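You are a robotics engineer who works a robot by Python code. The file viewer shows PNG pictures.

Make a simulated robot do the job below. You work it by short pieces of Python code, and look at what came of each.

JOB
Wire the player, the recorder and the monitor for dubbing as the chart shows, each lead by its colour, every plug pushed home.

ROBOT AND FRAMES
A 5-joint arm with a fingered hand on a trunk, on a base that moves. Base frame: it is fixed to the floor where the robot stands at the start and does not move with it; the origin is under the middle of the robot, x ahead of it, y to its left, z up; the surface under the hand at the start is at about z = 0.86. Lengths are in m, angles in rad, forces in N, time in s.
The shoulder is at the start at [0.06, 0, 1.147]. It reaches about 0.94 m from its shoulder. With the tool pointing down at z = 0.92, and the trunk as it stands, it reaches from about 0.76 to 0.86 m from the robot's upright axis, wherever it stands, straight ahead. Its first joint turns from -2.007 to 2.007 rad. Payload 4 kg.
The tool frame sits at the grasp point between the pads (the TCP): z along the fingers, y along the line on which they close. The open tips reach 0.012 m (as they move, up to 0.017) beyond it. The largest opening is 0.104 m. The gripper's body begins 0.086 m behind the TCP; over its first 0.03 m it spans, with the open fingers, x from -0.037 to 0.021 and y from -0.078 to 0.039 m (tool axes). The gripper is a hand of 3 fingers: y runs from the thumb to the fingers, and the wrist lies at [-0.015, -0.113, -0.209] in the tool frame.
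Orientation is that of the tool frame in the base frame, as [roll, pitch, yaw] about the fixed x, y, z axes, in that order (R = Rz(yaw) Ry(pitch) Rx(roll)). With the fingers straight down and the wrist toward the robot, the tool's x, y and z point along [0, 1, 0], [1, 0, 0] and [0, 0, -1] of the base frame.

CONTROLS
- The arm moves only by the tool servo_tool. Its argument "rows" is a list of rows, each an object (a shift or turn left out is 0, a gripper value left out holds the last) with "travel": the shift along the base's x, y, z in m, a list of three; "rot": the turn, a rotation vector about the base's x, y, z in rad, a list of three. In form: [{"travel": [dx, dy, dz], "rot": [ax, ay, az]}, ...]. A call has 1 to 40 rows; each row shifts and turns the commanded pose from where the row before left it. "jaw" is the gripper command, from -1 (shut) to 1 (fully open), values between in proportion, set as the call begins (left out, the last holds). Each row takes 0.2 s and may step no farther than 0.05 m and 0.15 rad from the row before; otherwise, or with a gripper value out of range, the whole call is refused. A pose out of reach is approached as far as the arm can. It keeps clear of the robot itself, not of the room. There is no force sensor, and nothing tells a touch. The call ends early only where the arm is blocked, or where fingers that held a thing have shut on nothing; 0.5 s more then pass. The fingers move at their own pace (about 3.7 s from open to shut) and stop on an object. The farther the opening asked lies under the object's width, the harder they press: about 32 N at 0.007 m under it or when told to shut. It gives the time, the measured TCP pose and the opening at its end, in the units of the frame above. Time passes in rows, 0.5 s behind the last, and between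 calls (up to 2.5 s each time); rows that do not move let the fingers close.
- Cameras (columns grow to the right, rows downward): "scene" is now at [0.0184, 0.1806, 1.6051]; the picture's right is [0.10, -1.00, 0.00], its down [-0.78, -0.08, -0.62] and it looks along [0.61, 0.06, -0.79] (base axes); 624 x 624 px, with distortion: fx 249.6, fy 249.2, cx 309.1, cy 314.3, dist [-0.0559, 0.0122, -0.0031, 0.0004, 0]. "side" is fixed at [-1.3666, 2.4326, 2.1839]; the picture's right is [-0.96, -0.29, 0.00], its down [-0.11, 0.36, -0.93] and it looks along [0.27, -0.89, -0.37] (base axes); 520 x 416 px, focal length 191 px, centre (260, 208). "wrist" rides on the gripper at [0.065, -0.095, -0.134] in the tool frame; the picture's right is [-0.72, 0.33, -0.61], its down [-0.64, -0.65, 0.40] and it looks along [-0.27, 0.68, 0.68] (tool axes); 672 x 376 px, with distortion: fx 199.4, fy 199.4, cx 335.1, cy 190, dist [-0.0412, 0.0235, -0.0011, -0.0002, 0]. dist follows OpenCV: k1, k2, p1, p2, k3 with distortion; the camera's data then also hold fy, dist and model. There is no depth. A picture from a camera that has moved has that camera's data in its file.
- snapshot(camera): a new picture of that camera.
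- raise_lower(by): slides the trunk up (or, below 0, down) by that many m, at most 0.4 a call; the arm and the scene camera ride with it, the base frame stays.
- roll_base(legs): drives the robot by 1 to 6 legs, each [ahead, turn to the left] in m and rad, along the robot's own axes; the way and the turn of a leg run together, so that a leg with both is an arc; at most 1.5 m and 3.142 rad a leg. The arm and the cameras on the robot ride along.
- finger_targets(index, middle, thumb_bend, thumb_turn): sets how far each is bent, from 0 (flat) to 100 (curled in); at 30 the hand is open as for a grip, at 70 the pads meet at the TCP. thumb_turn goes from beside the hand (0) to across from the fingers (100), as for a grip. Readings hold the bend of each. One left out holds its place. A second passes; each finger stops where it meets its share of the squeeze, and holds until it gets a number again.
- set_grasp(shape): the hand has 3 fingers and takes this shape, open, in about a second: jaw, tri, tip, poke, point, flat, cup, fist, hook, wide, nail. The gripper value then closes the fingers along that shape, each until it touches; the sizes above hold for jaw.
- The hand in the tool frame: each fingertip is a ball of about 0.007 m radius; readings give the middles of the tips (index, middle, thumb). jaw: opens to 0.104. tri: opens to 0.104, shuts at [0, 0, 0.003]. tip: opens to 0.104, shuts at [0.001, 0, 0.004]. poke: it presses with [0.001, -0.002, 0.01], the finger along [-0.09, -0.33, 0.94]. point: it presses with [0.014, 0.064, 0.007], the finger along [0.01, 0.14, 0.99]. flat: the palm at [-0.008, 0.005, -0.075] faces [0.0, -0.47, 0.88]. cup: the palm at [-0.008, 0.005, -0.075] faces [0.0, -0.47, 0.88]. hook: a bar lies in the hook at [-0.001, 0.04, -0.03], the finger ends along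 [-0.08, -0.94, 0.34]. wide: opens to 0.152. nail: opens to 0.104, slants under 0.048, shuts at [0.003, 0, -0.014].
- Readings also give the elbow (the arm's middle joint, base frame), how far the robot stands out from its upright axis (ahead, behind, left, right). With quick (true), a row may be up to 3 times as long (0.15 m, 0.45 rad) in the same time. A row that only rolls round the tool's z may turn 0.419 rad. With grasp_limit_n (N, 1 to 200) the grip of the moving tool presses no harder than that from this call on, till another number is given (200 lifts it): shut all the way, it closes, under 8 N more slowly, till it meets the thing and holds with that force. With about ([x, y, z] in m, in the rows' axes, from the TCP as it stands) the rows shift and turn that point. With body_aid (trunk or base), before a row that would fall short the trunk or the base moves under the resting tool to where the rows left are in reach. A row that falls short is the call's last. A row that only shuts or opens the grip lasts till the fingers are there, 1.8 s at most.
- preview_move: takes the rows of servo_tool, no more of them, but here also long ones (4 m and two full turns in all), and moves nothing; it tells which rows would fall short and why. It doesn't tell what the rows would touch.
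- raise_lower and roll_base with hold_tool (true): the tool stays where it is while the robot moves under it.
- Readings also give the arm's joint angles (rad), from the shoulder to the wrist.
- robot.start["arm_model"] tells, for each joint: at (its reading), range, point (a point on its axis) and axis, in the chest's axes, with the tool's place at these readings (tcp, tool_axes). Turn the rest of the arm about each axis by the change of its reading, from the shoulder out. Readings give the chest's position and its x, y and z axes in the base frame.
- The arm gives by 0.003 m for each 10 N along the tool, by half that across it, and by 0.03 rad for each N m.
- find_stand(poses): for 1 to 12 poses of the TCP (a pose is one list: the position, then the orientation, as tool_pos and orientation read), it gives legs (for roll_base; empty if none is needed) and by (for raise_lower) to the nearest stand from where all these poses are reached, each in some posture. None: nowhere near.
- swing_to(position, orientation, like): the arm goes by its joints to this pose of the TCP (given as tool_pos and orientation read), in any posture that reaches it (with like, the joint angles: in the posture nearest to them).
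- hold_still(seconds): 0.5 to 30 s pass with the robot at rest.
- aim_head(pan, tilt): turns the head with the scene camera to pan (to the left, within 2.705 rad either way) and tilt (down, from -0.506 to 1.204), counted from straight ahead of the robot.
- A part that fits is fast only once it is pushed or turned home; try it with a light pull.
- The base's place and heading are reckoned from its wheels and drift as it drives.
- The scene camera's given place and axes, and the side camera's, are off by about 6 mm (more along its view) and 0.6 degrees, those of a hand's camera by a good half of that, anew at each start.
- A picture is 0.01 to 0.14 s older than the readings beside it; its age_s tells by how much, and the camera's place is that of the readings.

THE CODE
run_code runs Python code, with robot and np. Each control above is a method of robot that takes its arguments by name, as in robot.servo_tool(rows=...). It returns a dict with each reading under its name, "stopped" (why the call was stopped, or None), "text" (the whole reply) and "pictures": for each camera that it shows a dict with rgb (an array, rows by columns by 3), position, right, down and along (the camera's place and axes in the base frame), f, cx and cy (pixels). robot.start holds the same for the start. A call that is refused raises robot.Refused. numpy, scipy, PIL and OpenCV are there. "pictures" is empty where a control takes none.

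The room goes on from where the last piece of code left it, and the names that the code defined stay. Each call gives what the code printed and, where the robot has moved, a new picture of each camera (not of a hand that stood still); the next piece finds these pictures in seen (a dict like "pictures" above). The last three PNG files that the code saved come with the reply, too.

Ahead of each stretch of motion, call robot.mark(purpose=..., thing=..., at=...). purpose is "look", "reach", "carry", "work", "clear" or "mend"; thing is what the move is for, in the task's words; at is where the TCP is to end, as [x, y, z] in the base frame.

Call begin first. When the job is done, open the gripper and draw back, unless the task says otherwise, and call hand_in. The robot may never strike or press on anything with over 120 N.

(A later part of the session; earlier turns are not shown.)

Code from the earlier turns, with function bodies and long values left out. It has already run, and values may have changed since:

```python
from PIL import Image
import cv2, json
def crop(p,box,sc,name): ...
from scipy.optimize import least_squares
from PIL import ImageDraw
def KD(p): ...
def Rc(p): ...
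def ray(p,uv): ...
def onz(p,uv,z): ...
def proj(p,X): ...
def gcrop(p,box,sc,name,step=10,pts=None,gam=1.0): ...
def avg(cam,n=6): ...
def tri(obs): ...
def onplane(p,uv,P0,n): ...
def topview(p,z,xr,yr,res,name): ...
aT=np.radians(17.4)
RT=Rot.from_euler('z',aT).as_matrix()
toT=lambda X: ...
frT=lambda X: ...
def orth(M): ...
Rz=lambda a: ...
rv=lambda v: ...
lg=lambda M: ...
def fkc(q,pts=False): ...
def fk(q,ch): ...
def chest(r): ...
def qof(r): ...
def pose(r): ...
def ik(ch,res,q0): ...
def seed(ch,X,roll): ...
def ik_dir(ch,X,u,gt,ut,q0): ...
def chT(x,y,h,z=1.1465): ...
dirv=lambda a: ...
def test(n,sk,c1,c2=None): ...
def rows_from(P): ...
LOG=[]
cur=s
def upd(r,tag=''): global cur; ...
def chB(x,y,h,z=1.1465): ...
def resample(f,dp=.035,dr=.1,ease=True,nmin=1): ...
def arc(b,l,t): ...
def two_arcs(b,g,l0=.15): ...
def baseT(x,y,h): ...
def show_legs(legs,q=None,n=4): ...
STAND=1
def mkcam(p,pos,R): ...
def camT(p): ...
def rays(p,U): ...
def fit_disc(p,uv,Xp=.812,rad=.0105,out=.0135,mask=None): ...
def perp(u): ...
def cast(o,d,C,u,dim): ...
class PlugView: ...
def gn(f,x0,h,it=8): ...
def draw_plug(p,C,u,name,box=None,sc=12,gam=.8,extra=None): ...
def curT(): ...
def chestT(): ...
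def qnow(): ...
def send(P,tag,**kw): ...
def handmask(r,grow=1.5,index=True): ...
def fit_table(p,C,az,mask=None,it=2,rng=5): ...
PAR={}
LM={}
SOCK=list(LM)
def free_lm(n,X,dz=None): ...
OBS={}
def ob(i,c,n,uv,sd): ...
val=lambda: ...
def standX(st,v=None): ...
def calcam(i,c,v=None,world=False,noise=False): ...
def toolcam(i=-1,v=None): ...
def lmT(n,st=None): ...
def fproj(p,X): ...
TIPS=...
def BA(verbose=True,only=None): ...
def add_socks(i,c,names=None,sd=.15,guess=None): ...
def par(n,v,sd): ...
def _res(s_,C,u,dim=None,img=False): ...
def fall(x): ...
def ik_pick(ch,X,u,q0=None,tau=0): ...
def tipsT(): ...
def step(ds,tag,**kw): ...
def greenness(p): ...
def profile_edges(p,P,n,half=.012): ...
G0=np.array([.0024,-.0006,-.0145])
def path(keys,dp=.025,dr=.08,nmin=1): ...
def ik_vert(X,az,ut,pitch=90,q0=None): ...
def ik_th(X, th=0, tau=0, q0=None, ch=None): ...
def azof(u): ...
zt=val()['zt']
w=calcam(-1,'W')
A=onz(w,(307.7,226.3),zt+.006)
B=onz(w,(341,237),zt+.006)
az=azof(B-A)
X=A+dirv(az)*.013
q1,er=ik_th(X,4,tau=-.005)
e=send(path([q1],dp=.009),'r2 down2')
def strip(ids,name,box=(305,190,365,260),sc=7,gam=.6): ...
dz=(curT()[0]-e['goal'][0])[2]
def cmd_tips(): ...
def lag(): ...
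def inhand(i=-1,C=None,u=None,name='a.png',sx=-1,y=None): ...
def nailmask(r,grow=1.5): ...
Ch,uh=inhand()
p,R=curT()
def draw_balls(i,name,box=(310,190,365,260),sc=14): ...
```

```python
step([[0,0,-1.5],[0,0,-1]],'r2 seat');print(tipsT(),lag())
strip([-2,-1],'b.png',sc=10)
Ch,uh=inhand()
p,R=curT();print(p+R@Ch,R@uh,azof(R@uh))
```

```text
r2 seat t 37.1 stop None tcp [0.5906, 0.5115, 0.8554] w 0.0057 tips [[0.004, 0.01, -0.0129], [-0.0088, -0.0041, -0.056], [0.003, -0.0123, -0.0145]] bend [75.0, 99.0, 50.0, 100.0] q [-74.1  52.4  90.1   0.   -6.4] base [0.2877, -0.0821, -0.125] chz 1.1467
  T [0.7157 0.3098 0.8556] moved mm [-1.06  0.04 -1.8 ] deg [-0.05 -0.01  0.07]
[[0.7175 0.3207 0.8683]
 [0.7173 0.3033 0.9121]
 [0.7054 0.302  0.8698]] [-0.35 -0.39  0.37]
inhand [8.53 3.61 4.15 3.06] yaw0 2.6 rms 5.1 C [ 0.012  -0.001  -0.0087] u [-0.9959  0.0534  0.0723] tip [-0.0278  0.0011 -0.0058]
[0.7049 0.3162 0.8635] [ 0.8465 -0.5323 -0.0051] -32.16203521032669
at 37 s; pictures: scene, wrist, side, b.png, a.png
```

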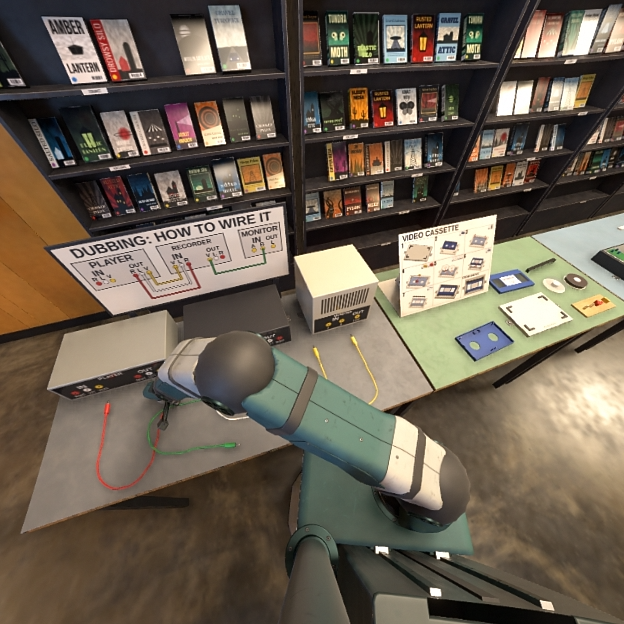

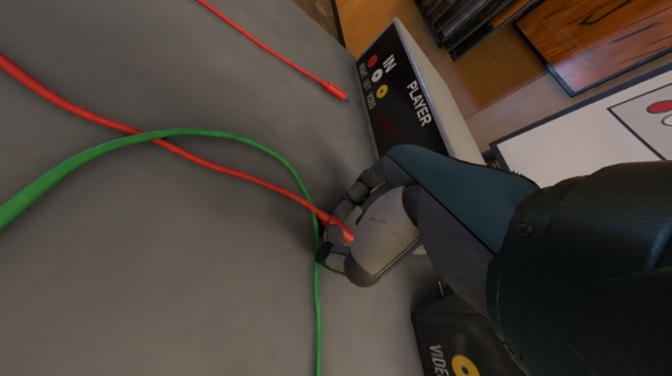

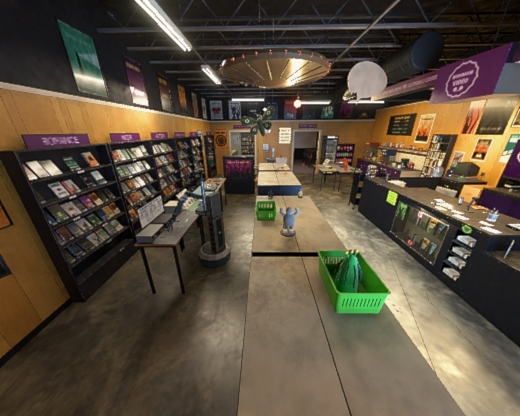

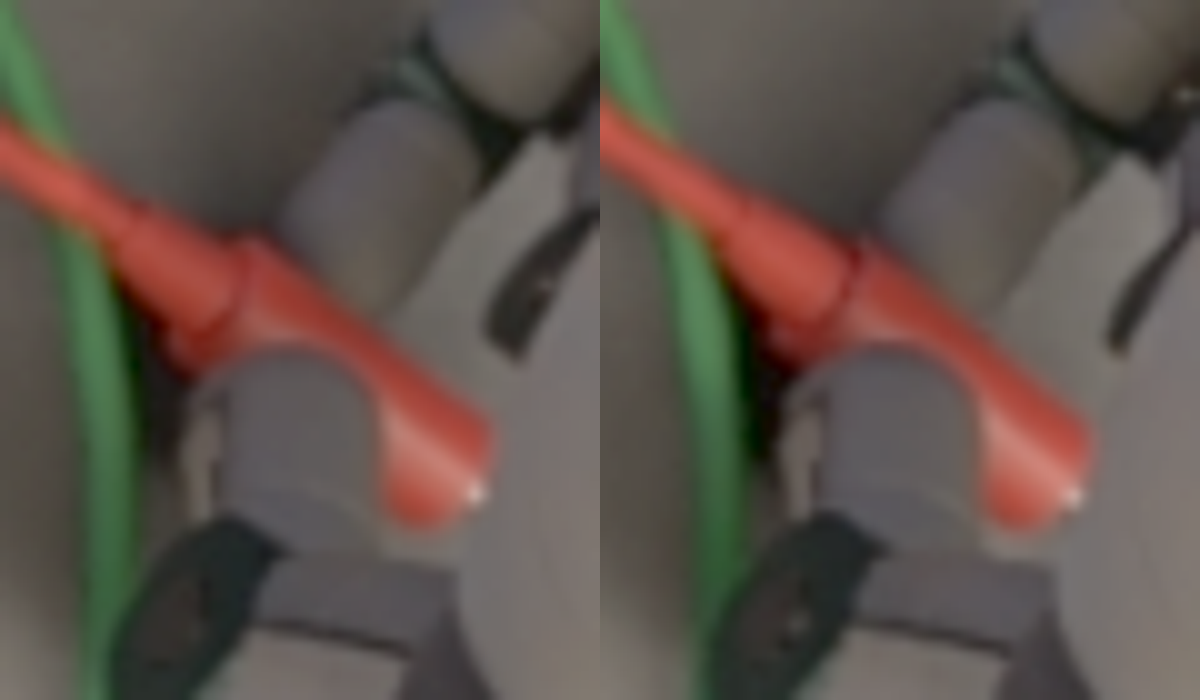

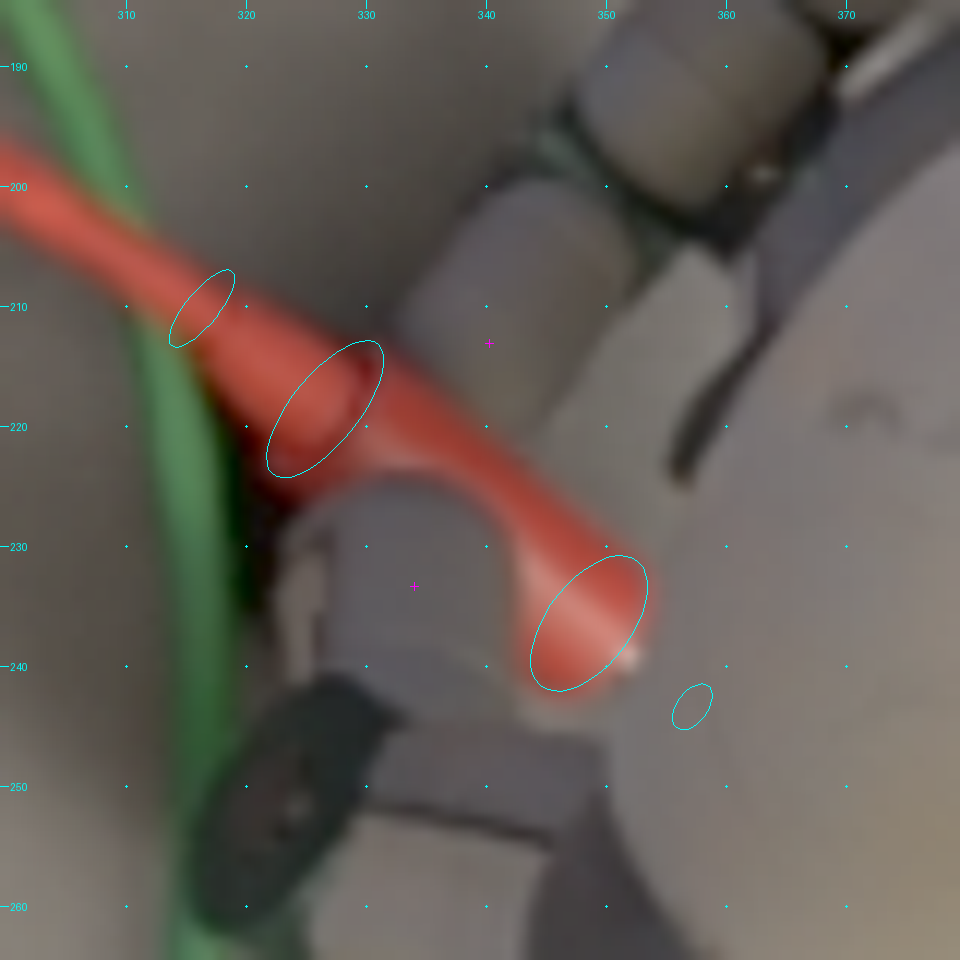

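```python
for i in(15,16,17):add_socks(i,'W',['iR','iL','iV','rV'])
BA(3)
v=val()
for i in sorted({k[0] for k in OBS if k[1]=='W'}):
    R=LOG[i]['cW'][1];print(i,LOG[i]['tag'],(R@[v[f'n{i}Wd{k}'] for k in range(3)]*1e3).round(2),(R@[v[f'n{i}Ww{k}'] for k in range(3)]*1e3).round(2))
# green cord across views (its g1 leg did not move)
for Y in(.225,.25,.275):
    out=[]
    for i in(2,3,4,9,10,13,14,15,16,17):
        c=calcam(i,'W',noise=True);P=np.array([.688+(Y-.235)*.17,Y,.864]);d=dirv(80);n=perp(d)[0];uv=proj(c,P)
        if not(15<uv[1]<365):continue
        try:a,b=profile_edges(c,P,n,.014)
        except: continue
        m=(a+b)/2;out.append((i,[round(float((onz(c,m,z)-P)@n*1e3),1) for z in(.860,.8645)]))
    print(Y,out)
for i in(2,3,9,13,14,15,16,17):
    c=calcam(i,'W',noise=True);Cc,a=fit_table(c,lmT('r1')-[.014,0,0],-2,rng=3);uv=proj(c,Cc+dirv(a)*.014);print(i,onz(c,uv,.864),onz(c,uv,.8685));ob(i,'W','r1',uv,.4)
BA(1)
```

```text
15 W {'iR': [-0.1, -0.0], 'iL': [-0.1, 0.0], 'iV': [-0.0, -0.1], 'rV': [0.0, 0.0]}
16 W {'iR': [-0.0, -0.0], 'iL': [-0.1, 0.0], 'iV': [-0.0, -0.0], 'rV': [0.0, 0.0]}
17 W {'iR': [0.1, -0.0], 'iL': [0.1, 0.0], 'iV': [0.1, -0.0], 'rV': [-0.0, 0.0]}
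tips [[1.2, 0.4], [-0.5, 0.1], [1.6, -2.3], [0.4, -0.1], [1.7, -0.6]]
cost 99.1 166 | dW0 -0.3±0.5, wW0 6.6±1.6, dW1 1.1±0.4, wW1 1.0±2.1, dW2 -7.5±0.7, wW2 7.1±1.3, zt 862.8±0.7, zs 900.5±0.5, dXr -0.4±0.5, dXm -0.9±1.2, sp 33.9±0.1, YrL 162.8±0.6, YoL -19.2±1.0, st1x 12.6±0.7, st1y 10.5±0.6, st1a 18.8±2.2, dXf 1.4±0.6
0 start [0.03 0.   0.02] [-0.   -0.13 -0.  ]
1 swing [ 0.05 -0.05 -0.01] [-0.07 -0.05 -0.12]
2 rollA [0.21 0.1  0.01] [ 0.11 -0.22 -0.39]
3 r2 pre [ 0.1  -0.41 -0.02] [-0.06  0.02 -0.54]
4 r2 down [ 0.07 -0.59 -0.59] [-0.44  0.62 -0.7 ]
9 nail narrow [ 0.16 -0.09  0.37] [ 0.09 -0.49 -0.16]
10 r2 nail down [-0.21  0.45 -0.26] [-0.01  0.33  0.57]
12 r2 lift [0.   0.21 0.24] [ 0.17 -0.27  0.24]
13 r2 over [-0.01 -0.18 -0.28] [ 0.1   0.34 -0.65]
14 r2 pre2 [0.17 0.78 0.33] [ 0.43 -0.46  1.44]
15 r2 down2 [-0.42 -0.02 -0.14] [-0.42  0.37  0.46]
16 r2 shut2 [-0.37  0.   -0.16] [-0.38  0.37  0.46]
17 r2 seat [ 0.23 -0.19  0.42] [ 0.73 -0.6  -0.74]
0.225 [(2, [-1.9, 0.7]), (13, [-1.9, 0.9]), (14, [-2.0, 0.9]), (15, [-2.3, 1.1]), (16, [-0.8, 2.6]), (17, [-0.7, 2.8])]
0.25 [(2, [-1.9, 0.7]), (3, [-2.8, 1.0]), (4, [-3.3, 1.0]), (9, [-4.0, -0.1]), (10, [-5.1, 0.1]), (13, [-1.5, 1.3]), (14, [-0.8, 2.0]), (15, [-1.2, 2.2]), (16, [1.2, 4.5]), (17, [1.0, 4.3])]
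0.275 [(2, [-1.4, 1.2]), (3, [-2.2, 1.5]), (4, [-2.8, 1.5]), (9, [-3.7, 0.2]), (10, [-4.8, 0.3]), (13, [1.0, 3.7]), (14, [1.0, 3.7]), (15, [1.6, 4.9]), (16, [3.4, 6.6]), (17, [3.4, 6.7])]
plug [0.7293 0.4911 0.8688] -1.9 [0.0768 0.067  0.1223] 2.4
2 [0.7474 0.4963 0.864 ] [0.7435 0.4909 0.8685]
plug [0.727  0.4879 0.8688] -2.1 [0.0594 0.0696 0.1279] 2.66
3 [0.7473 0.497  0.864 ] [0.7414 0.488  0.8685]
plug [0.7267 0.4874 0.8688] -2.7 [0.0576 0.0704 0.1426] 2.88
9 [0.7472 0.4969 0.864 ] [0.7411 0.4873 0.8685]
plug [0.728  0.4888 0.8688] -2.1 [0.0701 0.0682 0.1064] 3.29
13 [0.7465 0.495  0.864 ] [0.7422 0.4887 0.8685]
plug [0.7283 0.489  0.8688] -2.0 [0.0545 0.0626 0.1175] 3.11
14 [0.747  0.4955 0.864 ] [0.7426 0.4889 0.8685]
plug [0.7281 0.4887 0.8688] -1.5 [0.0592 0.0671 0.1184] 2.86
15 [0.7479 0.4968 0.864 ] [0.7425 0.4888 0.8685]
plug [0.7282 0.4886 0.8688] -1.7 [0.0573 0.0651 0.1121] 2.75
16 [0.7479 0.4967 0.864 ] [0.7425 0.4887 0.8685]
plug [0.7274 0.488  0.8688] -1.7 [0.0643 0.0667 0.1179] 3.0
17 [0.7472 0.4961 0.864 ] [0.7417 0.4881 0.8685]
17 W {'iR': [0.1, -0.0], 'iL': [0.1, 0.0], 'iV': [0.1, -0.0], 'rV': [-0.0, 0.0], 'r1': [0.2, -0.2]}
tips [[1.2, 0.4], [-0.5, 0.1], [1.7, -2.4], [0.4, -0.1], [1.7, -0.6]]
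cost 104.4 178 | dW0 -0.4±0.5, wW0 6.4±1.6, dW1 1.1±0.4, wW1 1.1±2.1, dW2 -7.6±0.6, wW2 7.2±1.3, zt 862.5±0.6, zs 900.5±0.5, dXr -0.5±0.5, dXm -0.9±1.2, sp 33.9±0.1, YrL 162.9±0.6, YoL -19.2±1.0, st1x 12.7±0.7, st1y 10.6±0.6, st1a 18.8±2.2, dXf 1.5±0.6
at 37 s; pictures: none, as the robot has not moved
```

```python
par('foot',.003,.003);PAR['zt']=[.8595,.8595,.001]
LM['c3']=lambda v:np.array([v['Xp']+v['dXf'],v['c3y'],v['zt']+v['foot']])
TIPS+= [(LOG[9]['r']['fingertips'][0],(344.2,207),.8),(LOG[9]['r']['fingertips'][2],(330.8,240.5),.9),(LOG[14]['r']['fingertips'][0],(344.5,205.8),.8),(LOG[14]['r']['fingertips'][2],(330.2,242.3),.9)]
TIPS[3]=TIPS[3][:2]+(.8,);TIPS[0]=TIPS[0][:2]+(.8,);TIPS[1]=TIPS[1][:2]+(.8,)
BA(1);zt=val()['zt']
G0=np.array([.0033,-.001,-.0087])
robot.mark(purpose='carry',thing='red lead, right plug (off the green lead)',at=frT([.58,.2,.87]).tolist())
p,R=curT();X=p+R@G0
qa,_=ik_th(X+[0,0,.016],4);qb,_=ik_th(np.array([.69,.275,.893]),2)
e=send(path([qa,qb],dp=.009),'r2 lift2');print(lag())
Ch,uh=inhand();strip([-2,-1],'b.png',sc=10)
```

```text
17 W {'iR': [0.1, -0.0], 'iL': [0.1, 0.0], 'iV': [0.1, -0.0], 'rV': [-0.0, 0.0], 'r1': [0.1, -0.0]}
tips [[0.9, 0.2], [-0.8, -0.1], [1.3, -3.3], [0.0, -0.4], [1.3, -1.2], [0.6, 0.5], [0.0, 0.1], [0.6, 0.7], [1.4, 0.1]]
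cost 103.7 186 | dW0 0.2±0.5, wW0 7.1±1.6, dW1 1.5±0.4, wW1 -0.1±2.0, dW2 -8.2±0.6, wW2 7.0±1.3, zt 860.0±0.8, zs 901.1±0.5, dXr -0.5±0.5, dXm -1.1±1.2, sp 33.9±0.1, YrL 163.1±0.6, YoL -18.7±1.0, st1x 12.9±0.7, st1y 11.2±0.5, st1a 18.2±2.2, dXf 1.1±0.7
r2 lift2 t 39.0 stop None tcp [0.5804, 0.4696, 0.8841] w 0.0056 tips [[0.004, 0.01, -0.0129], [-0.0088, -0.0041, -0.056], [0.003, -0.0123, -0.0145]] bend [75.0, 99.0, 50.0, 100.0] q [-73.2  44.4 100.8  -2.1  -3.2] base [0.2877, -0.0821, -0.125] chz 1.1466
  n 8 T [0.695  0.2737 0.8842] err mm [ 1.58  0.15 -0.24] deg [0.06 0.09 0.18]
[1.03 0.04 0.16]
inhand [  7.49  -2.11 -12.43   2.54] yaw0 2.6 rms 7.7 C [ 0.0108 -0.0009 -0.0122] u [-0.9756  0.0443 -0.215 ] tip [-0.0282  0.0009 -0.0208]
at 39 s; pictures: scene, wrist, side, a.png, b.png
```

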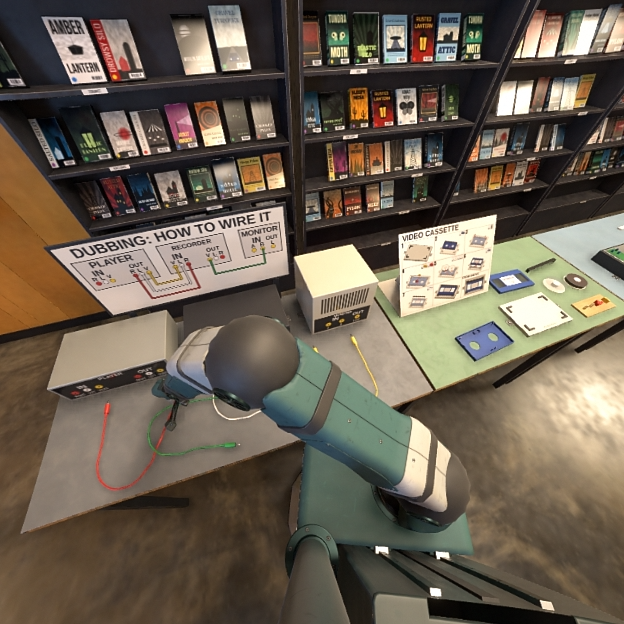

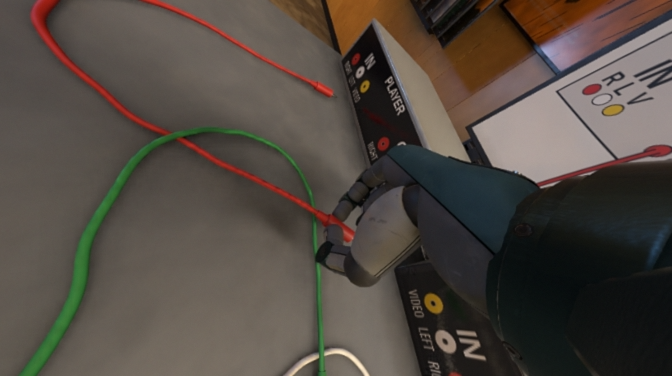

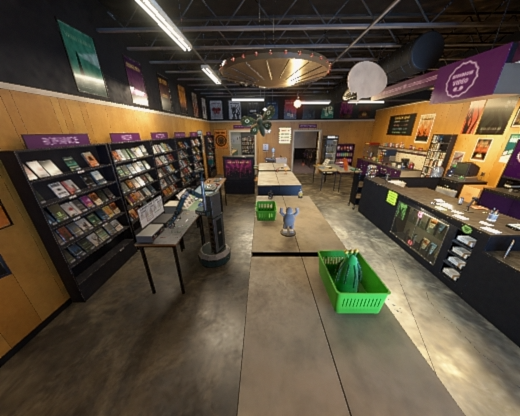

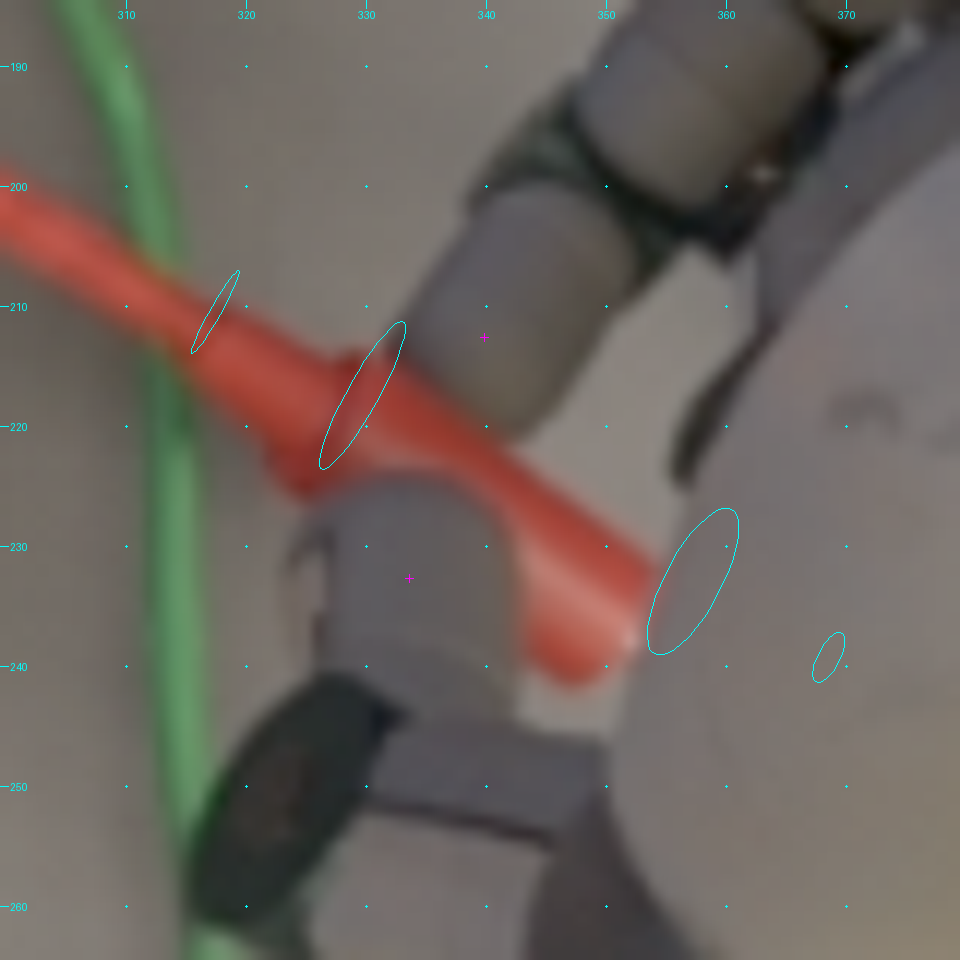

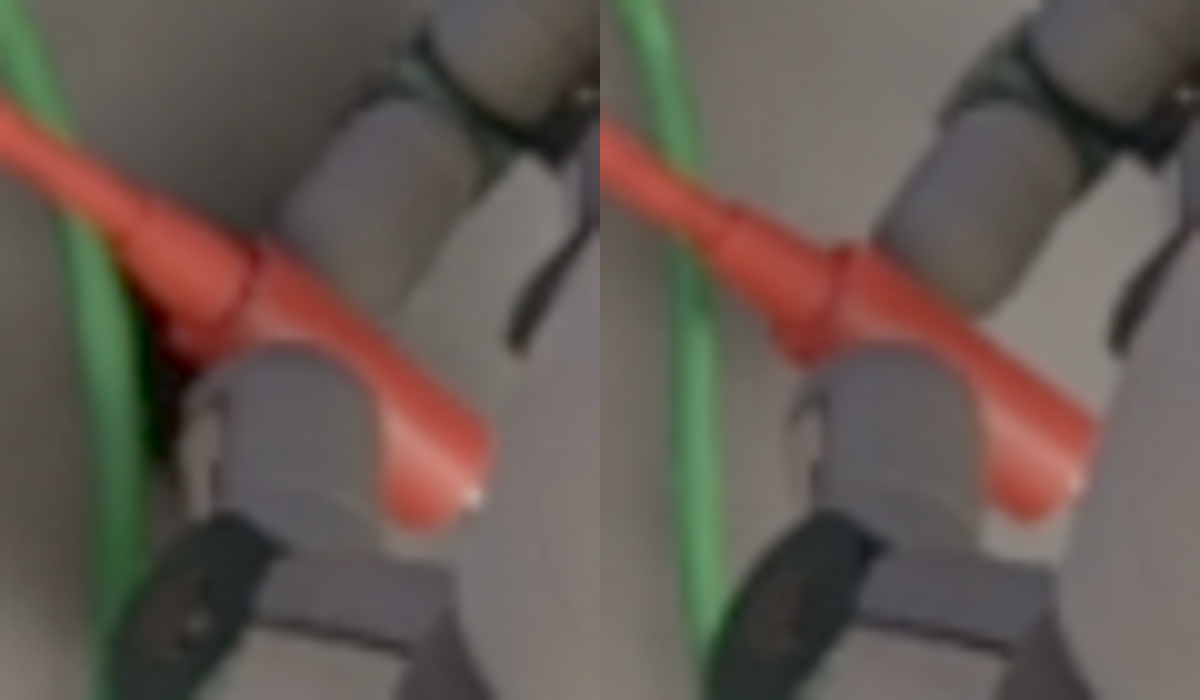

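```python
add_socks(-1,'W',['iR','iL','iV','pR','rV','rL'])
ut=np.array([-1.,0,0])
qa,er=ik_vert(np.array([.635,.22,.892]),-58,ut,75);print(np.degrees(qa),er)
qb,er=ik_vert(np.array([.568,.19,zt+.018]),-78,ut,88,qa);print(np.degrees(qb),er)
e=send(path([qa,qb],dp=.018,dr=.08),'r2 aside',jaw=-1,grasp_limit_n=15);print(lag())
sc=calcam(-1,'S');topview(sc,zt+.003,(.42,.86),(-.05,.68),.0007,'a.png');strip([-2,-1],'b.png',sc=10)
```

```text
[-72.4984  40.938  101.9411  22.1209  16.4258] 1.6949543620757124e-08
[-75.2561  39.7376 107.4157  30.8467  38.6689] 8.068774318478981e-11
r2 aside t 42.3 stop None tcp [0.4816, 0.3465, 0.8693] w 0.0037 tips [[0.0097, 0.0068, -0.0129], [-0.0089, -0.0015, -0.0589], [0.0048, -0.0129, -0.0145]] bend [75.0, 100.0, 50.0, 100.0] q [-75.6  39.6 107.8  30.5  39.2] base [0.2877, -0.0821, -0.125] chz 1.1466
  n 14 T [0.5636 0.1855 0.8711] err mm [-0.93 -0.53  0.83] deg [ 0.21 -0.24 -0.07]
[-1.35  1.95  1.01]
at 43 s; pictures: scene, wrist, side, a.png, b.png
```

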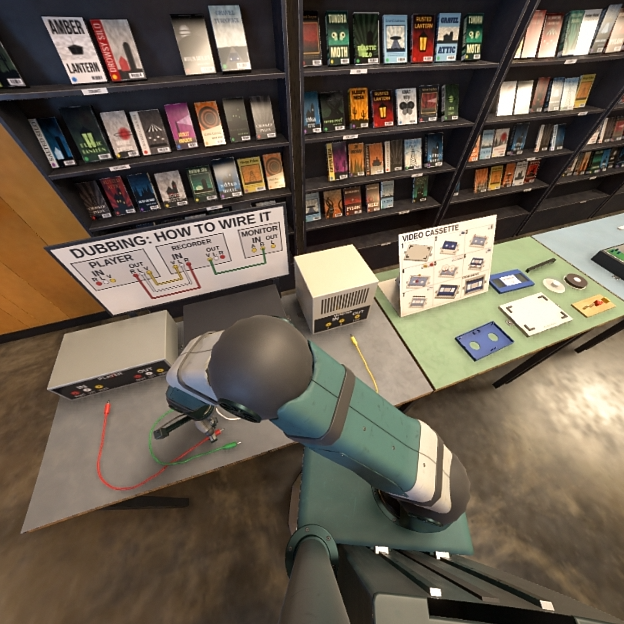

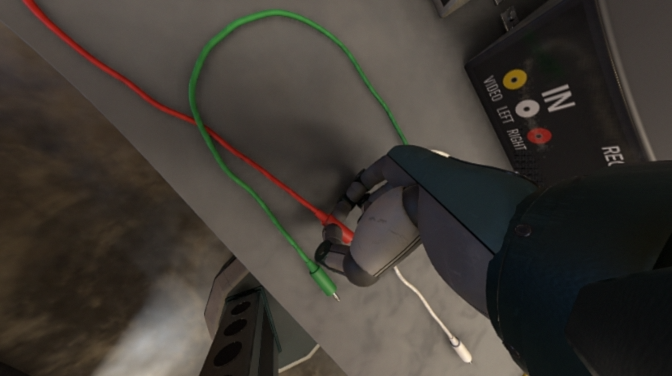

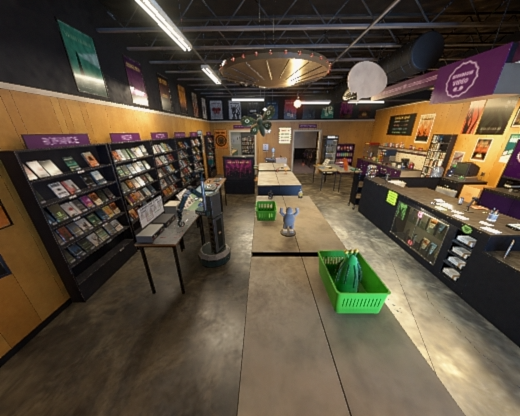

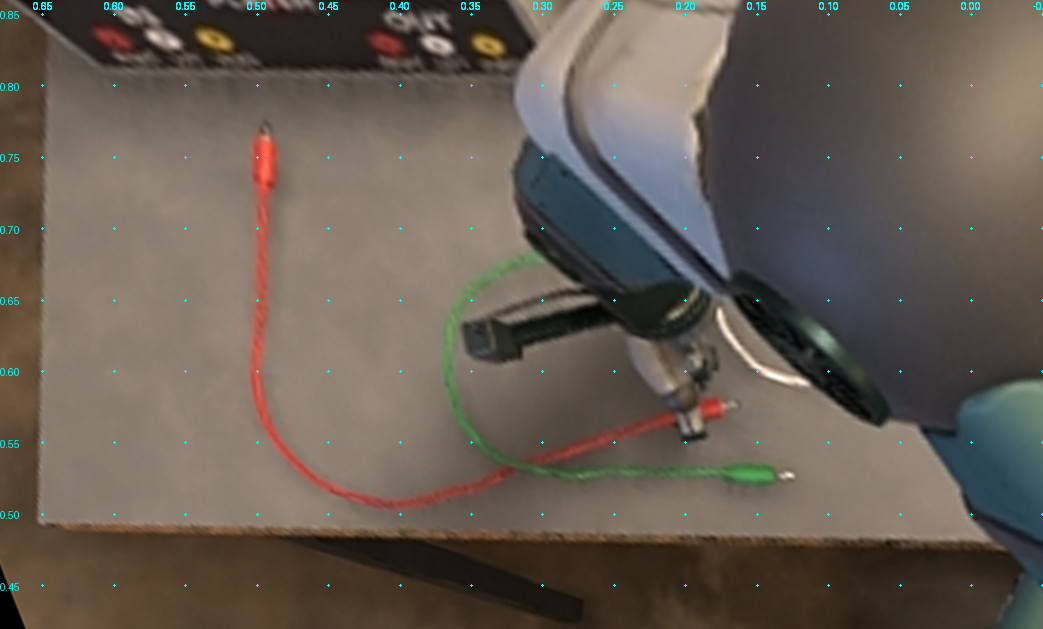

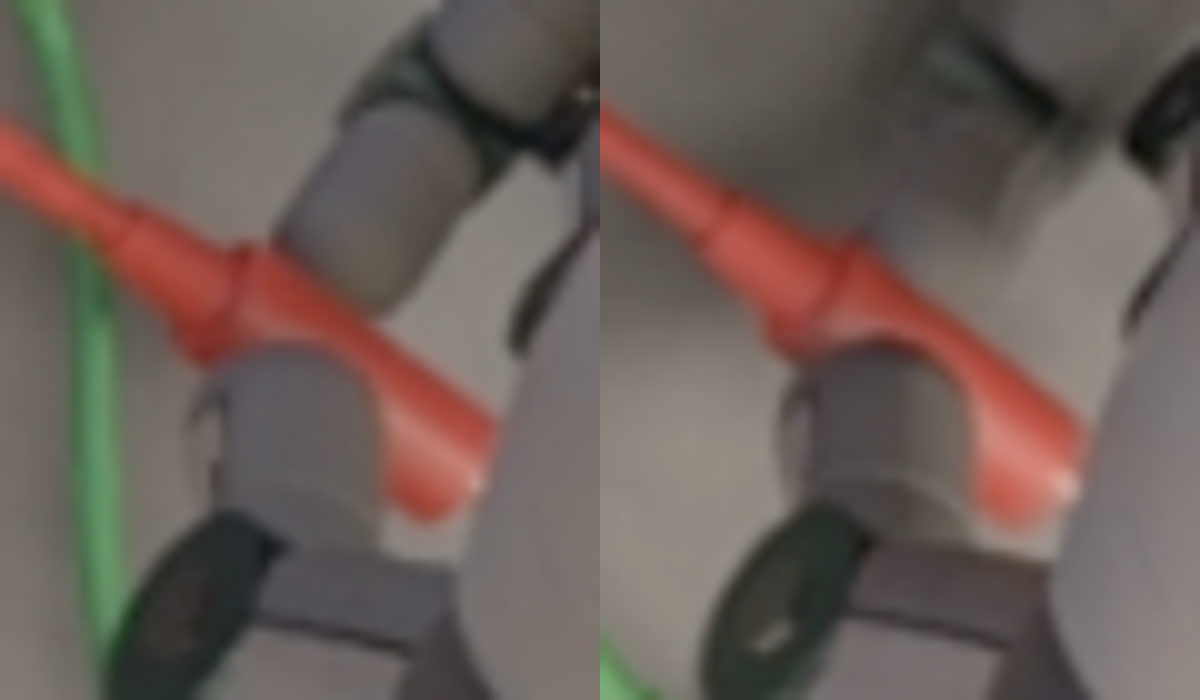

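```python
add_socks(-1,'W',['rV','rL','rR']);add_socks(-1,'S',['iR','iL','iV','pR','pL','pV','mA','mB','mO']);BA(2);print(tipsT())
I_ASIDE=len(LOG)-1
robot.mark(purpose='clear',thing='red lead, right plug',at=frT([.585,.18,.93]).tolist())
step([[1,0,0],[2,0,0],[3,1,1],[4,1,3],[5,1,8],[4,-2,18],[2,-5,25]],'r2 release',jaw=-.5,grasp_limit_n=20)
sc=calcam(-1,'S');topview(sc,zt+.003,(.42,.86),(-.05,.68),.0007,'a.png')
```

```text
note 19 W rV [511.5  82.4] [514.   79.3] [9.65 0.64 4.99]
  note 19 W rL [524. 111.] [526.5 108.4] [9.69 0.7  6.97]
  note 19 W rR [535.8 137.7] [538.4 135.6] [9.59 0.71 7.21]
  note 19 S mA [328.1 324. ] [328.1 324. ] [10.25  0.54  8.31]
18 W {'iR': [0.1, -0.1], 'iL': [-0.0, 0.1], 'iV': [-0.1, 0.0], 'pR': [0.0, -0.1], 'rV': [-0.1, -0.0], 'rL': [0.0, 0.0]}
19 W {'rV': [-0.1, 0.3], 'rL': [-0.0, 0.0], 'rR': [0.0, -0.2]}
19 S {'iR': [-0.0, 0.0], 'iL': [0.0, 0.0], 'iV': [0.1, -0.0], 'pR': [-0.1, 0.0], 'pL': [-0.0, -0.0], 'pV': [0.0, -0.0], 'mA': [-0.0, -0.0], 'mB': [0.0, 0.0], 'mO': [0.0, -0.0]}
tips [[1.0, 0.0], [-0.6, -0.2], [0.8, -2.4], [0.0, -0.4], [1.2, -0.7], [0.6, 0.5], [-0.1, 0.5], [0.7, 0.7], [1.3, 0.4]]
cost 130.0 222 | dW0 0.7±0.4, wW0 6.9±1.3, dW1 1.5±0.3, wW1 -2.7±1.5, dW2 -6.7±0.4, wW2 7.7±1.2, zt 859.7±0.8, zs 900.3±0.4, dXr -0.4±0.4, dXm -1.1±0.9, sp 33.9±0.1, YrL 163.2±0.5, YoL -18.7±0.9, st1x 12.1±0.6, st1y 10.5±0.5, st1a 17.8±1.6, dXf 1.1±0.7
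[[0.5743 0.1975 0.8779]
 [0.5977 0.1824 0.9199]
 [0.5605 0.1893 0.8905]]
r2 release t 44.4 stop None tcp [0.5031, 0.3509, 0.9263] w 0.0273 tips [[0.0019, 0.0205, -0.0141], [-0.0082, -0.0039, -0.0473], [0.0018, -0.0211, -0.0151]] bend [71.0, 93.0, 50.0, 100.0] q [-73.4  33.9 105.7  38.2  37.1] base [0.2877, -0.0821, -0.125] chz 1.1466
  T [0.5841 0.1816 0.9275] moved mm [20.49 -3.89 56.44] deg [-0.04 -0.   -0.14]
at 44 s; pictures: scene, wrist, side, a.png
```

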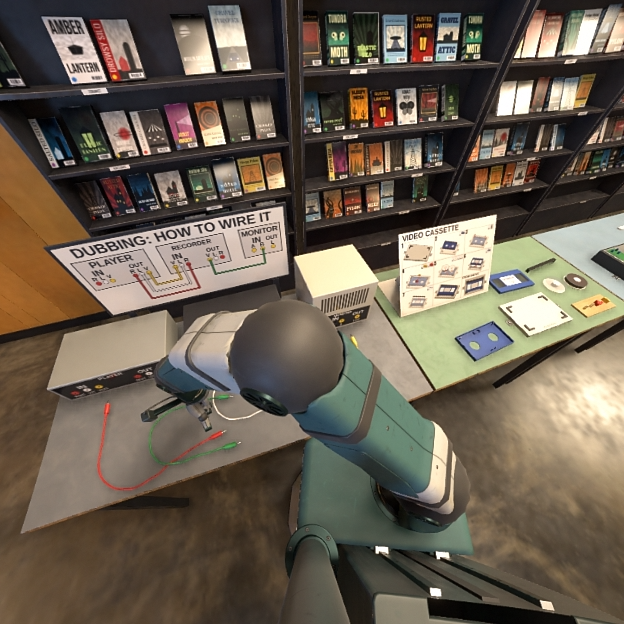

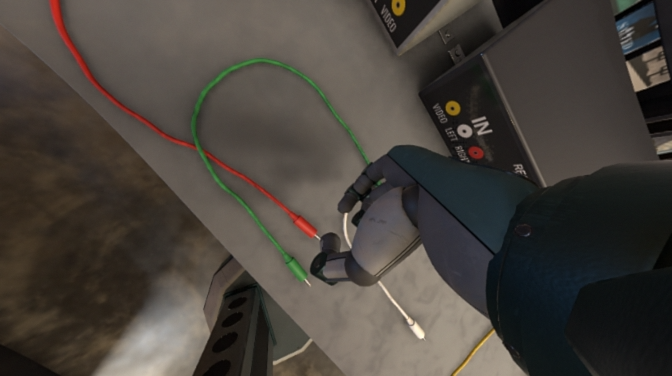

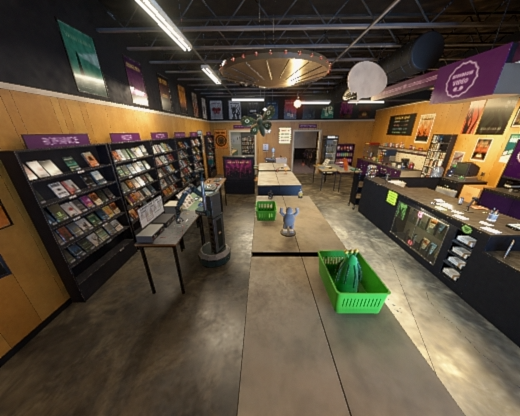

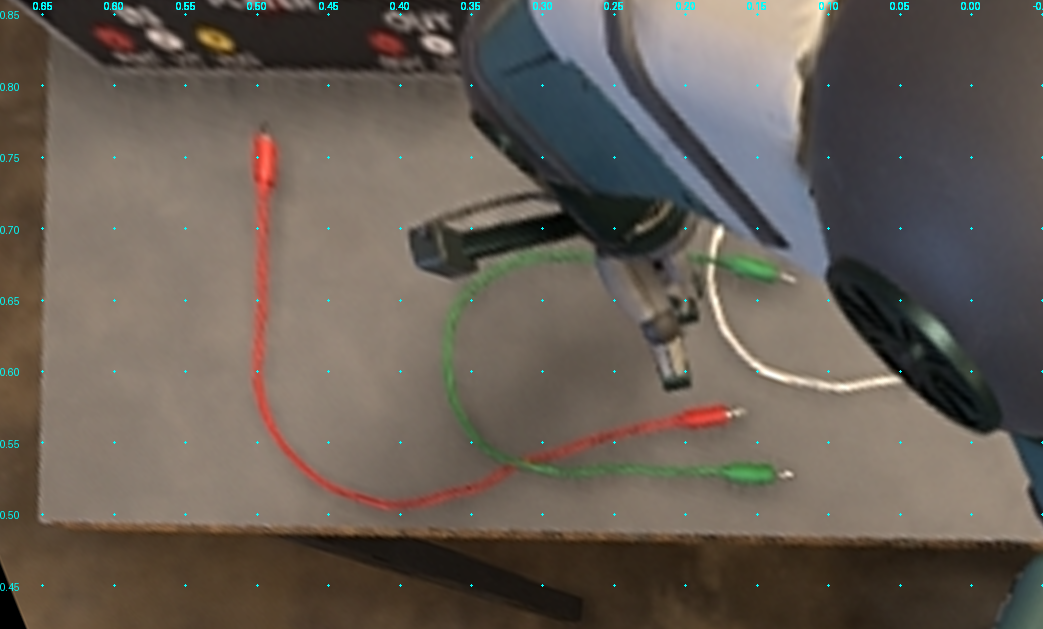

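```python
add_socks(-1,'W',['rV','rL']);add_socks(-1,'S',['iR','iL','iV','pR','mO'])
def baseW(x,y,h):
    Q,t=standX(STAND);X=Q.T@(np.array([x,y,0])-t);return baseT(X[0],X[1],h-azof(Q[:,0]))
def toW(X): Q,t=standX(STAND);return np.array(X)@Q.T+t
def base_now(): c=chest(cur);return np.r_[c[0][:2],np.arctan2(c[1][1,0],c[1][0,0])]
def show_legs(legs,q=None,n=4):
    b=base_now();q=qof(cur) if q is None else q
    for l,t in legs:
        for f in np.linspace(0,1,n+1)[1:]:
            c=arc(b,l*f,t*f);p,R=fk(q,(np.r_[c[:2],cur['chest position'][2]],Rz(c[2])));bt=toW(toT(np.r_[c[:2],0]))[:2]
            print('base',bt.round(3),round(np.degrees(c[2]-aT+val()[f'st{STAND}a'])),'leg',round(np.linalg.norm(bt-[.508,-.402]),3),round(np.linalg.norm(bt-[.508,.605]),3),'tcp',toW(toT(p)).round(3),'wrist',toW(toT(p+R@[-.015,-.113,-.209])).round(3))
        b=c
print(toW(chestT()[0]))
legs=two_arcs(base_now(),baseW(.20,.205,-72),-.2);print(legs);show_legs(legs)
cM=chT(.2,.205,-72)
for X in ([.743,-.028,.866],[.685,.16,.866]):
    q,er=ik_th(np.array(X),0,ch=cM);print(np.degrees(q),er,azof(-fk(q,cM)[1][:,0]))
for Y in(.366,.015):
    X=np.array([.795,Y,.9]);q,er=ik_dir(cM,X,dirv(0),G0,ut,seed(cM,X,-1.5));print(np.degrees(q),er)
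```

```text
[ 0.2636 -0.1639  1.1466]
[[-0.2031634568585903, -1.537311464668209], [-0.2031634568585903, 0.6923318211748494]]
base [ 0.222 -0.135] -46 leg 0.391 0.794 tcp [0.663 0.07  0.926] wrist [0.688 0.045 1.161]
base [ 0.194 -0.093] -68 leg 0.44 0.765 tcp [ 0.68  -0.068  0.926] wrist [ 0.693 -0.101  1.161]
base [ 0.184 -0.044] -90 leg 0.483 0.725 tcp [ 0.644 -0.203  0.926] wrist [ 0.644 -0.238  1.161]
base [0.194 0.006] -112 leg 0.515 0.677 tcp [ 0.56  -0.314  0.926] wrist [ 0.547 -0.346  1.161]
base [0.208 0.055] -102 leg 0.546 0.627 tcp [ 0.624 -0.197  0.926] wrist [ 0.617 -0.232  1.161]
base [0.214 0.105] -92 leg 0.586 0.58 tcp [ 0.667 -0.072  0.926] wrist [ 0.667 -0.107  1.161]
base [0.211 0.156] -82 leg 0.632 0.538 tcp [0.688 0.06  0.926] wrist [0.693 0.025 1.161]
base [0.2   0.205] -72 leg 0.681 0.505 tcp [0.686 0.193 0.926] wrist [0.697 0.159 1.161]
[-51.5534  42.4032 112.5565 -11.9575  -0.0029] 4.3248460868566874e-10 -110.44369843831942
[-71.2265  35.7071 129.7256 -22.4305  -0.0029] 1.7986376143870045e-08 -90.77057193920002
[-94.7089  62.4182  57.2098  60.3769 -67.2916] 4.914125633808492e-10
[-62.2643  54.6657  72.5257  52.8143 -99.7362] 1.0496174664362321e-08
at 44 s; pictures: none, as the robot has not moved
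```

```python
def turn_arc(g,l1=0,x0=(1,.2,0)):
    b=base_now();x=least_squares(lambda x:arc(arc(b,l1,x[0]),x[1],x[2])-g,x0).x;return [[l1,float(x[0])],[float(x[1]),float(x[2])]]
legs=turn_arc(baseW(.21,.085,76),-.06,(2.3,.3,-.5));print(legs);show_legs(legs,n=2)
robot.mark(purpose='reach',thing='white lead, far plug',at=frT(lmT([.743,-.028,.86])).tolist())
def roll(legs,tag,**kw):
    global STAND
    r=robot.roll_base(legs=legs,**kw);STAND+=1
    for k in 'xya':par(f'st{STAND}{k}',val()[f'st{STAND-1}{k}'],.03)
    return upd(r,tag)
e=roll(legs,'roll M1',hold_tool=True);print(toW(chestT()[0]),azof(chestT()[1][:,0]),toW(curT()[0]))
def show_socks(c,name,sc=2,box=None):
    cam=calcam(-1,c);H,Wd=cam['rgb'].shape[:2];P={n:proj(cam,lmT(n)) for n in SOCK if (lmT(n)-cam['position'])@cam['along']>.02};P={n:u for n,u in P.items() if 0<u[0]<Wd and 0<u[1]<H}
    print(c,{n:u.round(1).tolist() for n,u in P.items()})
    if P:
        U=np.array(list(P.values()))
        if box is None:box=tuple(int(x) for x in np.r_[np.maximum(U.min(0)-35,0),np.minimum(U.max(0)+35,[Wd,H])]);sc=max(2,min(8,1300//(box[2]-box[0]),1000//(box[3]-box[1])))
        gcrop(cam,box,sc,name,20 if sc<5 else 10,pts=U,gam=.8)
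show_socks('S','a.png');show_socks('W','b.png')
```

```text
[[-0.06, 2.3682457892754307], [0.2871224081468552, -0.6301381398171827]]
base [ 0.236 -0.169] 44 leg 0.358 0.82 tcp [0.032 0.272 0.926] wrist [0.057 0.297 1.161]
base [ 0.23  -0.197] 112 leg 0.346 0.849 tcp [-0.256 -0.219  0.926] wrist [-0.269 -0.187  1.161]
base [ 0.198 -0.057] 94 leg 0.464 0.732 tcp [-0.271  0.072  0.926] wrist [-0.274  0.107  1.161]
base [0.21  0.085] 76 leg 0.571 0.599 tcp [-0.196  0.353  0.926] wrist [-0.188  0.387  1.161]
roll M1 t 64.7 stop None tcp [0.4789, 0.3606, 0.9251] w 0.0273 tips [[0.0019, 0.0205, -0.0141], [-0.0082, -0.0039, -0.0473], [0.0018, -0.0211, -0.0151]] bend [71.0, 93.0, 50.0, 100.0] q [74.1 38.8 96.6 42.8 22.3] base [0.2492, -0.1055, 2.239] chz 1.1474
[ 0.2221 -0.1747  1.1474] 110.86696777360194 [0.5767 0.2064 0.9272]
S {'iR': [622.9, 353.9]}
W {'pV': [425.1, 18.4], 'rV': [470.2, 119.3], 'rL': [480.2, 141.4], 'rR': [489.5, 162.5], 'oV': [518.0, 226.3], 'oL': [525.7, 243.4], 'oR': [533.3, 259.9], 'mA': [572.4, 338.2], 'mB': [584.5, 359.6]}
at 65 s; pictures: scene, wrist, side, a.png, b.png
```

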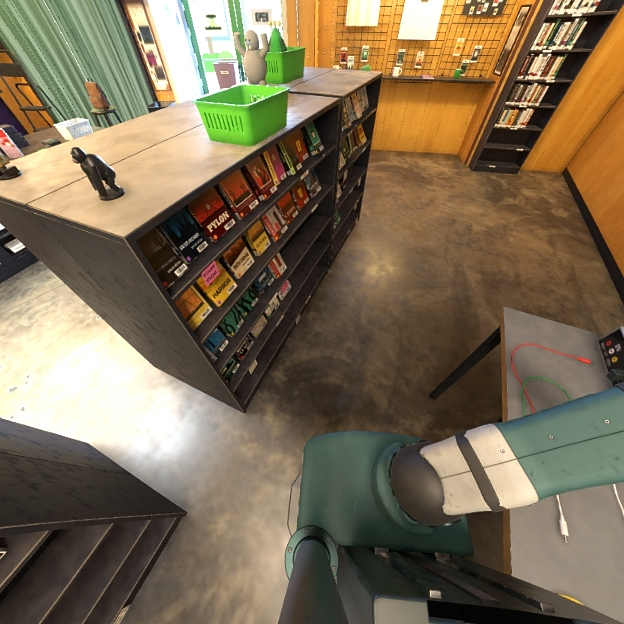

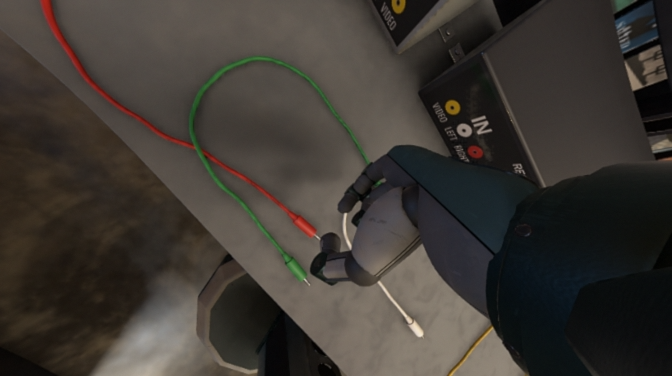

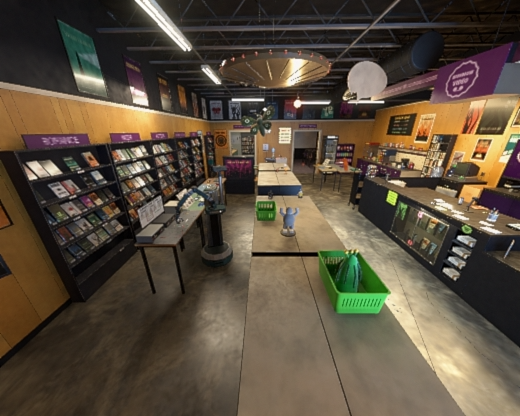

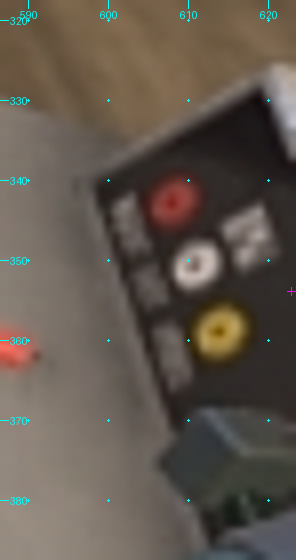

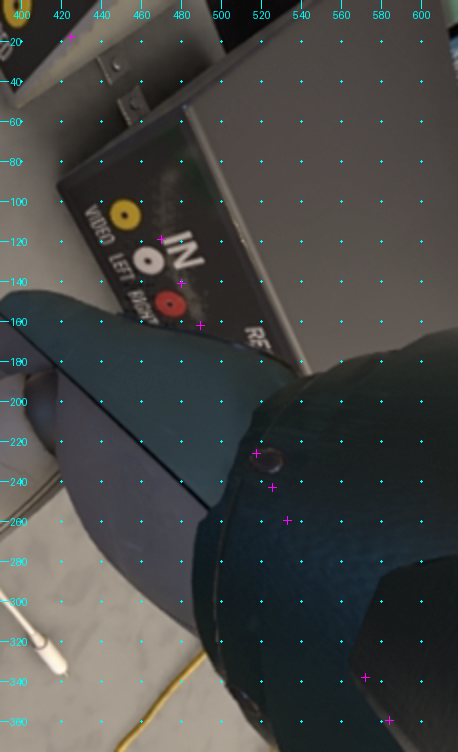

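```python
print(cur['text'])
add_socks(-1,'W',['rV','rL'],.15,dict(rV=(451.5,107),rL=(463.5,129.5)))
add_socks(-1,'S',['iR','iL','iV'],.25,dict(iR=(608,342.5),iL=(610.8,350.5),iV=(613.8,358.8)))
BA(1);print(toW(chestT()[0]),azof(standX(STAND)[0]@chestT()[1][:,0]),toW(curT()[0]))
```

```text
time: 64.7
tool_pos: [0.4789, 0.3606, 0.9251]
orientation: [-2.525, -0.01, 2.129]
gripper_width: 0.0273
shape: nail
bend: [71.0, 93.0, 50.0, 100.0]
fingertips: [[0.0019, 0.0205, -0.0141], [-0.0082, -0.0039, -0.0473], [0.0018, -0.0211, -0.0151]]
joint angles: [1.293, 0.677, 0.0, 1.686, 0.0, 0.747, 0.389]
elbow: [0.3526, 0.1359, 1.3896]
trunk travel left (down, up): [-0.66, 0.33]
robot x, y, heading: [0.2492, -0.1055, 2.239]
stands out: [0.304, 0.286, 0.326, 0.556]
chest position: [0.2464, -0.1067, 1.1474]
chest axes: [[-0.6193, 0.7851, -0.0001], [-0.7851, -0.6193, 0.0002], [0.0, 0.0002, 1.0]]
head pan, tilt: [0.099, 0.906]
cut short: leg 2
  note 21 W rL [463.5 129.5] [463.7 130. ] [10.59  0.67  8.27]
  note 21 S iL [610.8 350.5] [611.  350.7] [ 9.61  0.75 10.68]
21 W {'rV': [0.0, 0.0], 'rL': [-0.1, -0.0]}
21 S {'iR': [0.0, 0.1], 'iL': [0.0, 0.0], 'iV': [-0.0, -0.0]}
tips [[1.0, 0.0], [-0.6, -0.2], [0.8, -2.4], [0.1, -0.4], [1.2, -0.7], [0.7, 0.6], [-0.1, 0.5], [0.7, 0.7], [1.3, 0.5]]
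cost 141.8 246 | dW0 0.6±0.4, wW0 6.8±1.3, dW1 1.5±0.3, wW1 -2.4±1.3, dW2 -6.8±0.4, wW2 7.4±1.1, zt 859.5±0.8, zs 900.2±0.4, dXr -0.2±0.4, dXm -1.2±0.9, sp 33.9±0.1, YrL 162.7±0.5, YoL -19.2±0.8, dXf 1.1±0.7, st2x 31.0±0.8, st2y -16.4±0.6, st2a -29.2±5.9
[ 0.2235 -0.1758  1.1474] 109.19236787144261 [0.5956 0.1882 0.9272]
at 65 s; pictures: none, as the robot has not moved
```

```python
b=base_now();g=baseW(.21,.085,76);x=least_squares(lambda x:(arc(b,*x)-g)*[1,1,.05],[.27,-.5]).x;legs=[x.tolist()];print(legs)
c=arc(b,*x);cN=(toT(np.r_[c[:2],cur['chest position'][2]]),Rz(c[2]-aT))
qh,er=ik_th(lmT([.725,-.015,.925]),3,ch=cN);print(np.degrees(qh),er,toW(fk(qh,chestT())[0]))
P=path([qh],dp=.03,dr=.1);print(robot.preview_move(rows=rows_from([(frT(p),RT@R) for p,R in P]))['text']);show_legs(legs,qh,2)
e=send(P,'w1 hover0')
e=roll(legs,'roll M1b');print(toW(chestT()[0]),azof(chestT()[1][:,0]),toW(curT()[0]))
e=upd(robot.aim_head(pan=-1.3,tilt=.9),'head')
show_socks('S','a.png');show_socks('W','b.png')
```

```text
[[0.26467304114061746, -0.5681588354239486]]
[ 95.8889  31.3345 119.576   -8.0124  -4.9794] 1.043496370422489e-10 [0.7133 0.0136 0.9164]
every row is in reach
fingertips at the last pose, as now bent (base frame): [[0.663, 0.249, 0.928], [0.648, 0.227, 0.962], [0.629, 0.224, 0.93]]
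base [ 0.198 -0.046] 93 leg 0.472 0.721 tcp [ 0.721 -0.002  0.916] wrist [ 0.609 -0.008  1.126]
base [0.21  0.085] 77 leg 0.571 0.599 tcp [ 0.725 -0.019  0.916] wrist [0.615 0.007 1.126]
w1 hover0 t 66.9 stop None tcp [0.6467, 0.2347, 0.9131] w 0.0273 tips [[0.0019, 0.0205, -0.0141], [-0.0082, -0.0039, -0.0473], [0.0018, -0.0211, -0.0151]] bend [71.0, 93.0, 50.0, 100.0] q [ 95.7  31.7 119.5  -8.1  -4.5] base [0.2493, -0.1056, 2.239] chz 1.1474
  n 9 T [0.6873 0.0305 0.9146] err mm [ 0.02  2.38 -1.79] deg [ 0.33  0.12 -0.02]
roll M1b t 68.9 stop None tcp [0.6681, 0.2061, 0.914] w 0.0273 tips [[0.0019, 0.0205, -0.0141], [-0.0082, -0.0039, -0.0473], [0.0018, -0.0211, -0.0151]] bend [71.0, 93.0, 50.0, 100.0] q [ 95.8  31.6 119.6  -8.2  -4.6] base [0.1475, 0.1374, 1.667] chz 1.1467
[0.2095 0.0863 1.1467] 78.0226750504472 [ 0.722  -0.0196  0.9134]
head t 70.8 stop None tcp [0.6681, 0.2066, 0.9139] w 0.0273 tips [[0.0019, 0.0205, -0.0141], [-0.0082, -0.0039, -0.0473], [0.0018, -0.0211, -0.0151]] bend [71.0, 93.0, 50.0, 100.0] q [ 95.7  31.6 119.6  -8.2  -4.6] base [0.1475, 0.1374, 1.667] chz 1.1472
S {'pR': [231.4, 284.0], 'pL': [239.8, 284.1], 'pV': [248.1, 284.2], 'iR': [187.5, 283.7], 'iL': [195.6, 283.7], 'iV': [203.8, 283.8], 'rV': [281.8, 284.6], 'rL': [290.3, 284.6], 'rR': [298.8, 284.7], 'oV': [327.5, 285.0], 'oL': [336.0, 285.1], 'oR': [344.6, 285.2], 'mA': [388.4, 286.0], 'mB': [400.8, 286.1], 'mO': [415.7, 286.3]}
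W {'rL': [159.2, 41.6], 'rR': [206.0, 74.0], 'oV': [311.8, 146.3], 'oL': [334.6, 161.9], 'oR': [354.6, 175.6], 'mA': [426.9, 225.9], 'mB': [441.3, 235.8], 'mO': [456.2, 246.1]}
at 71 s; pictures: scene, wrist, side, a.png, b.png
```

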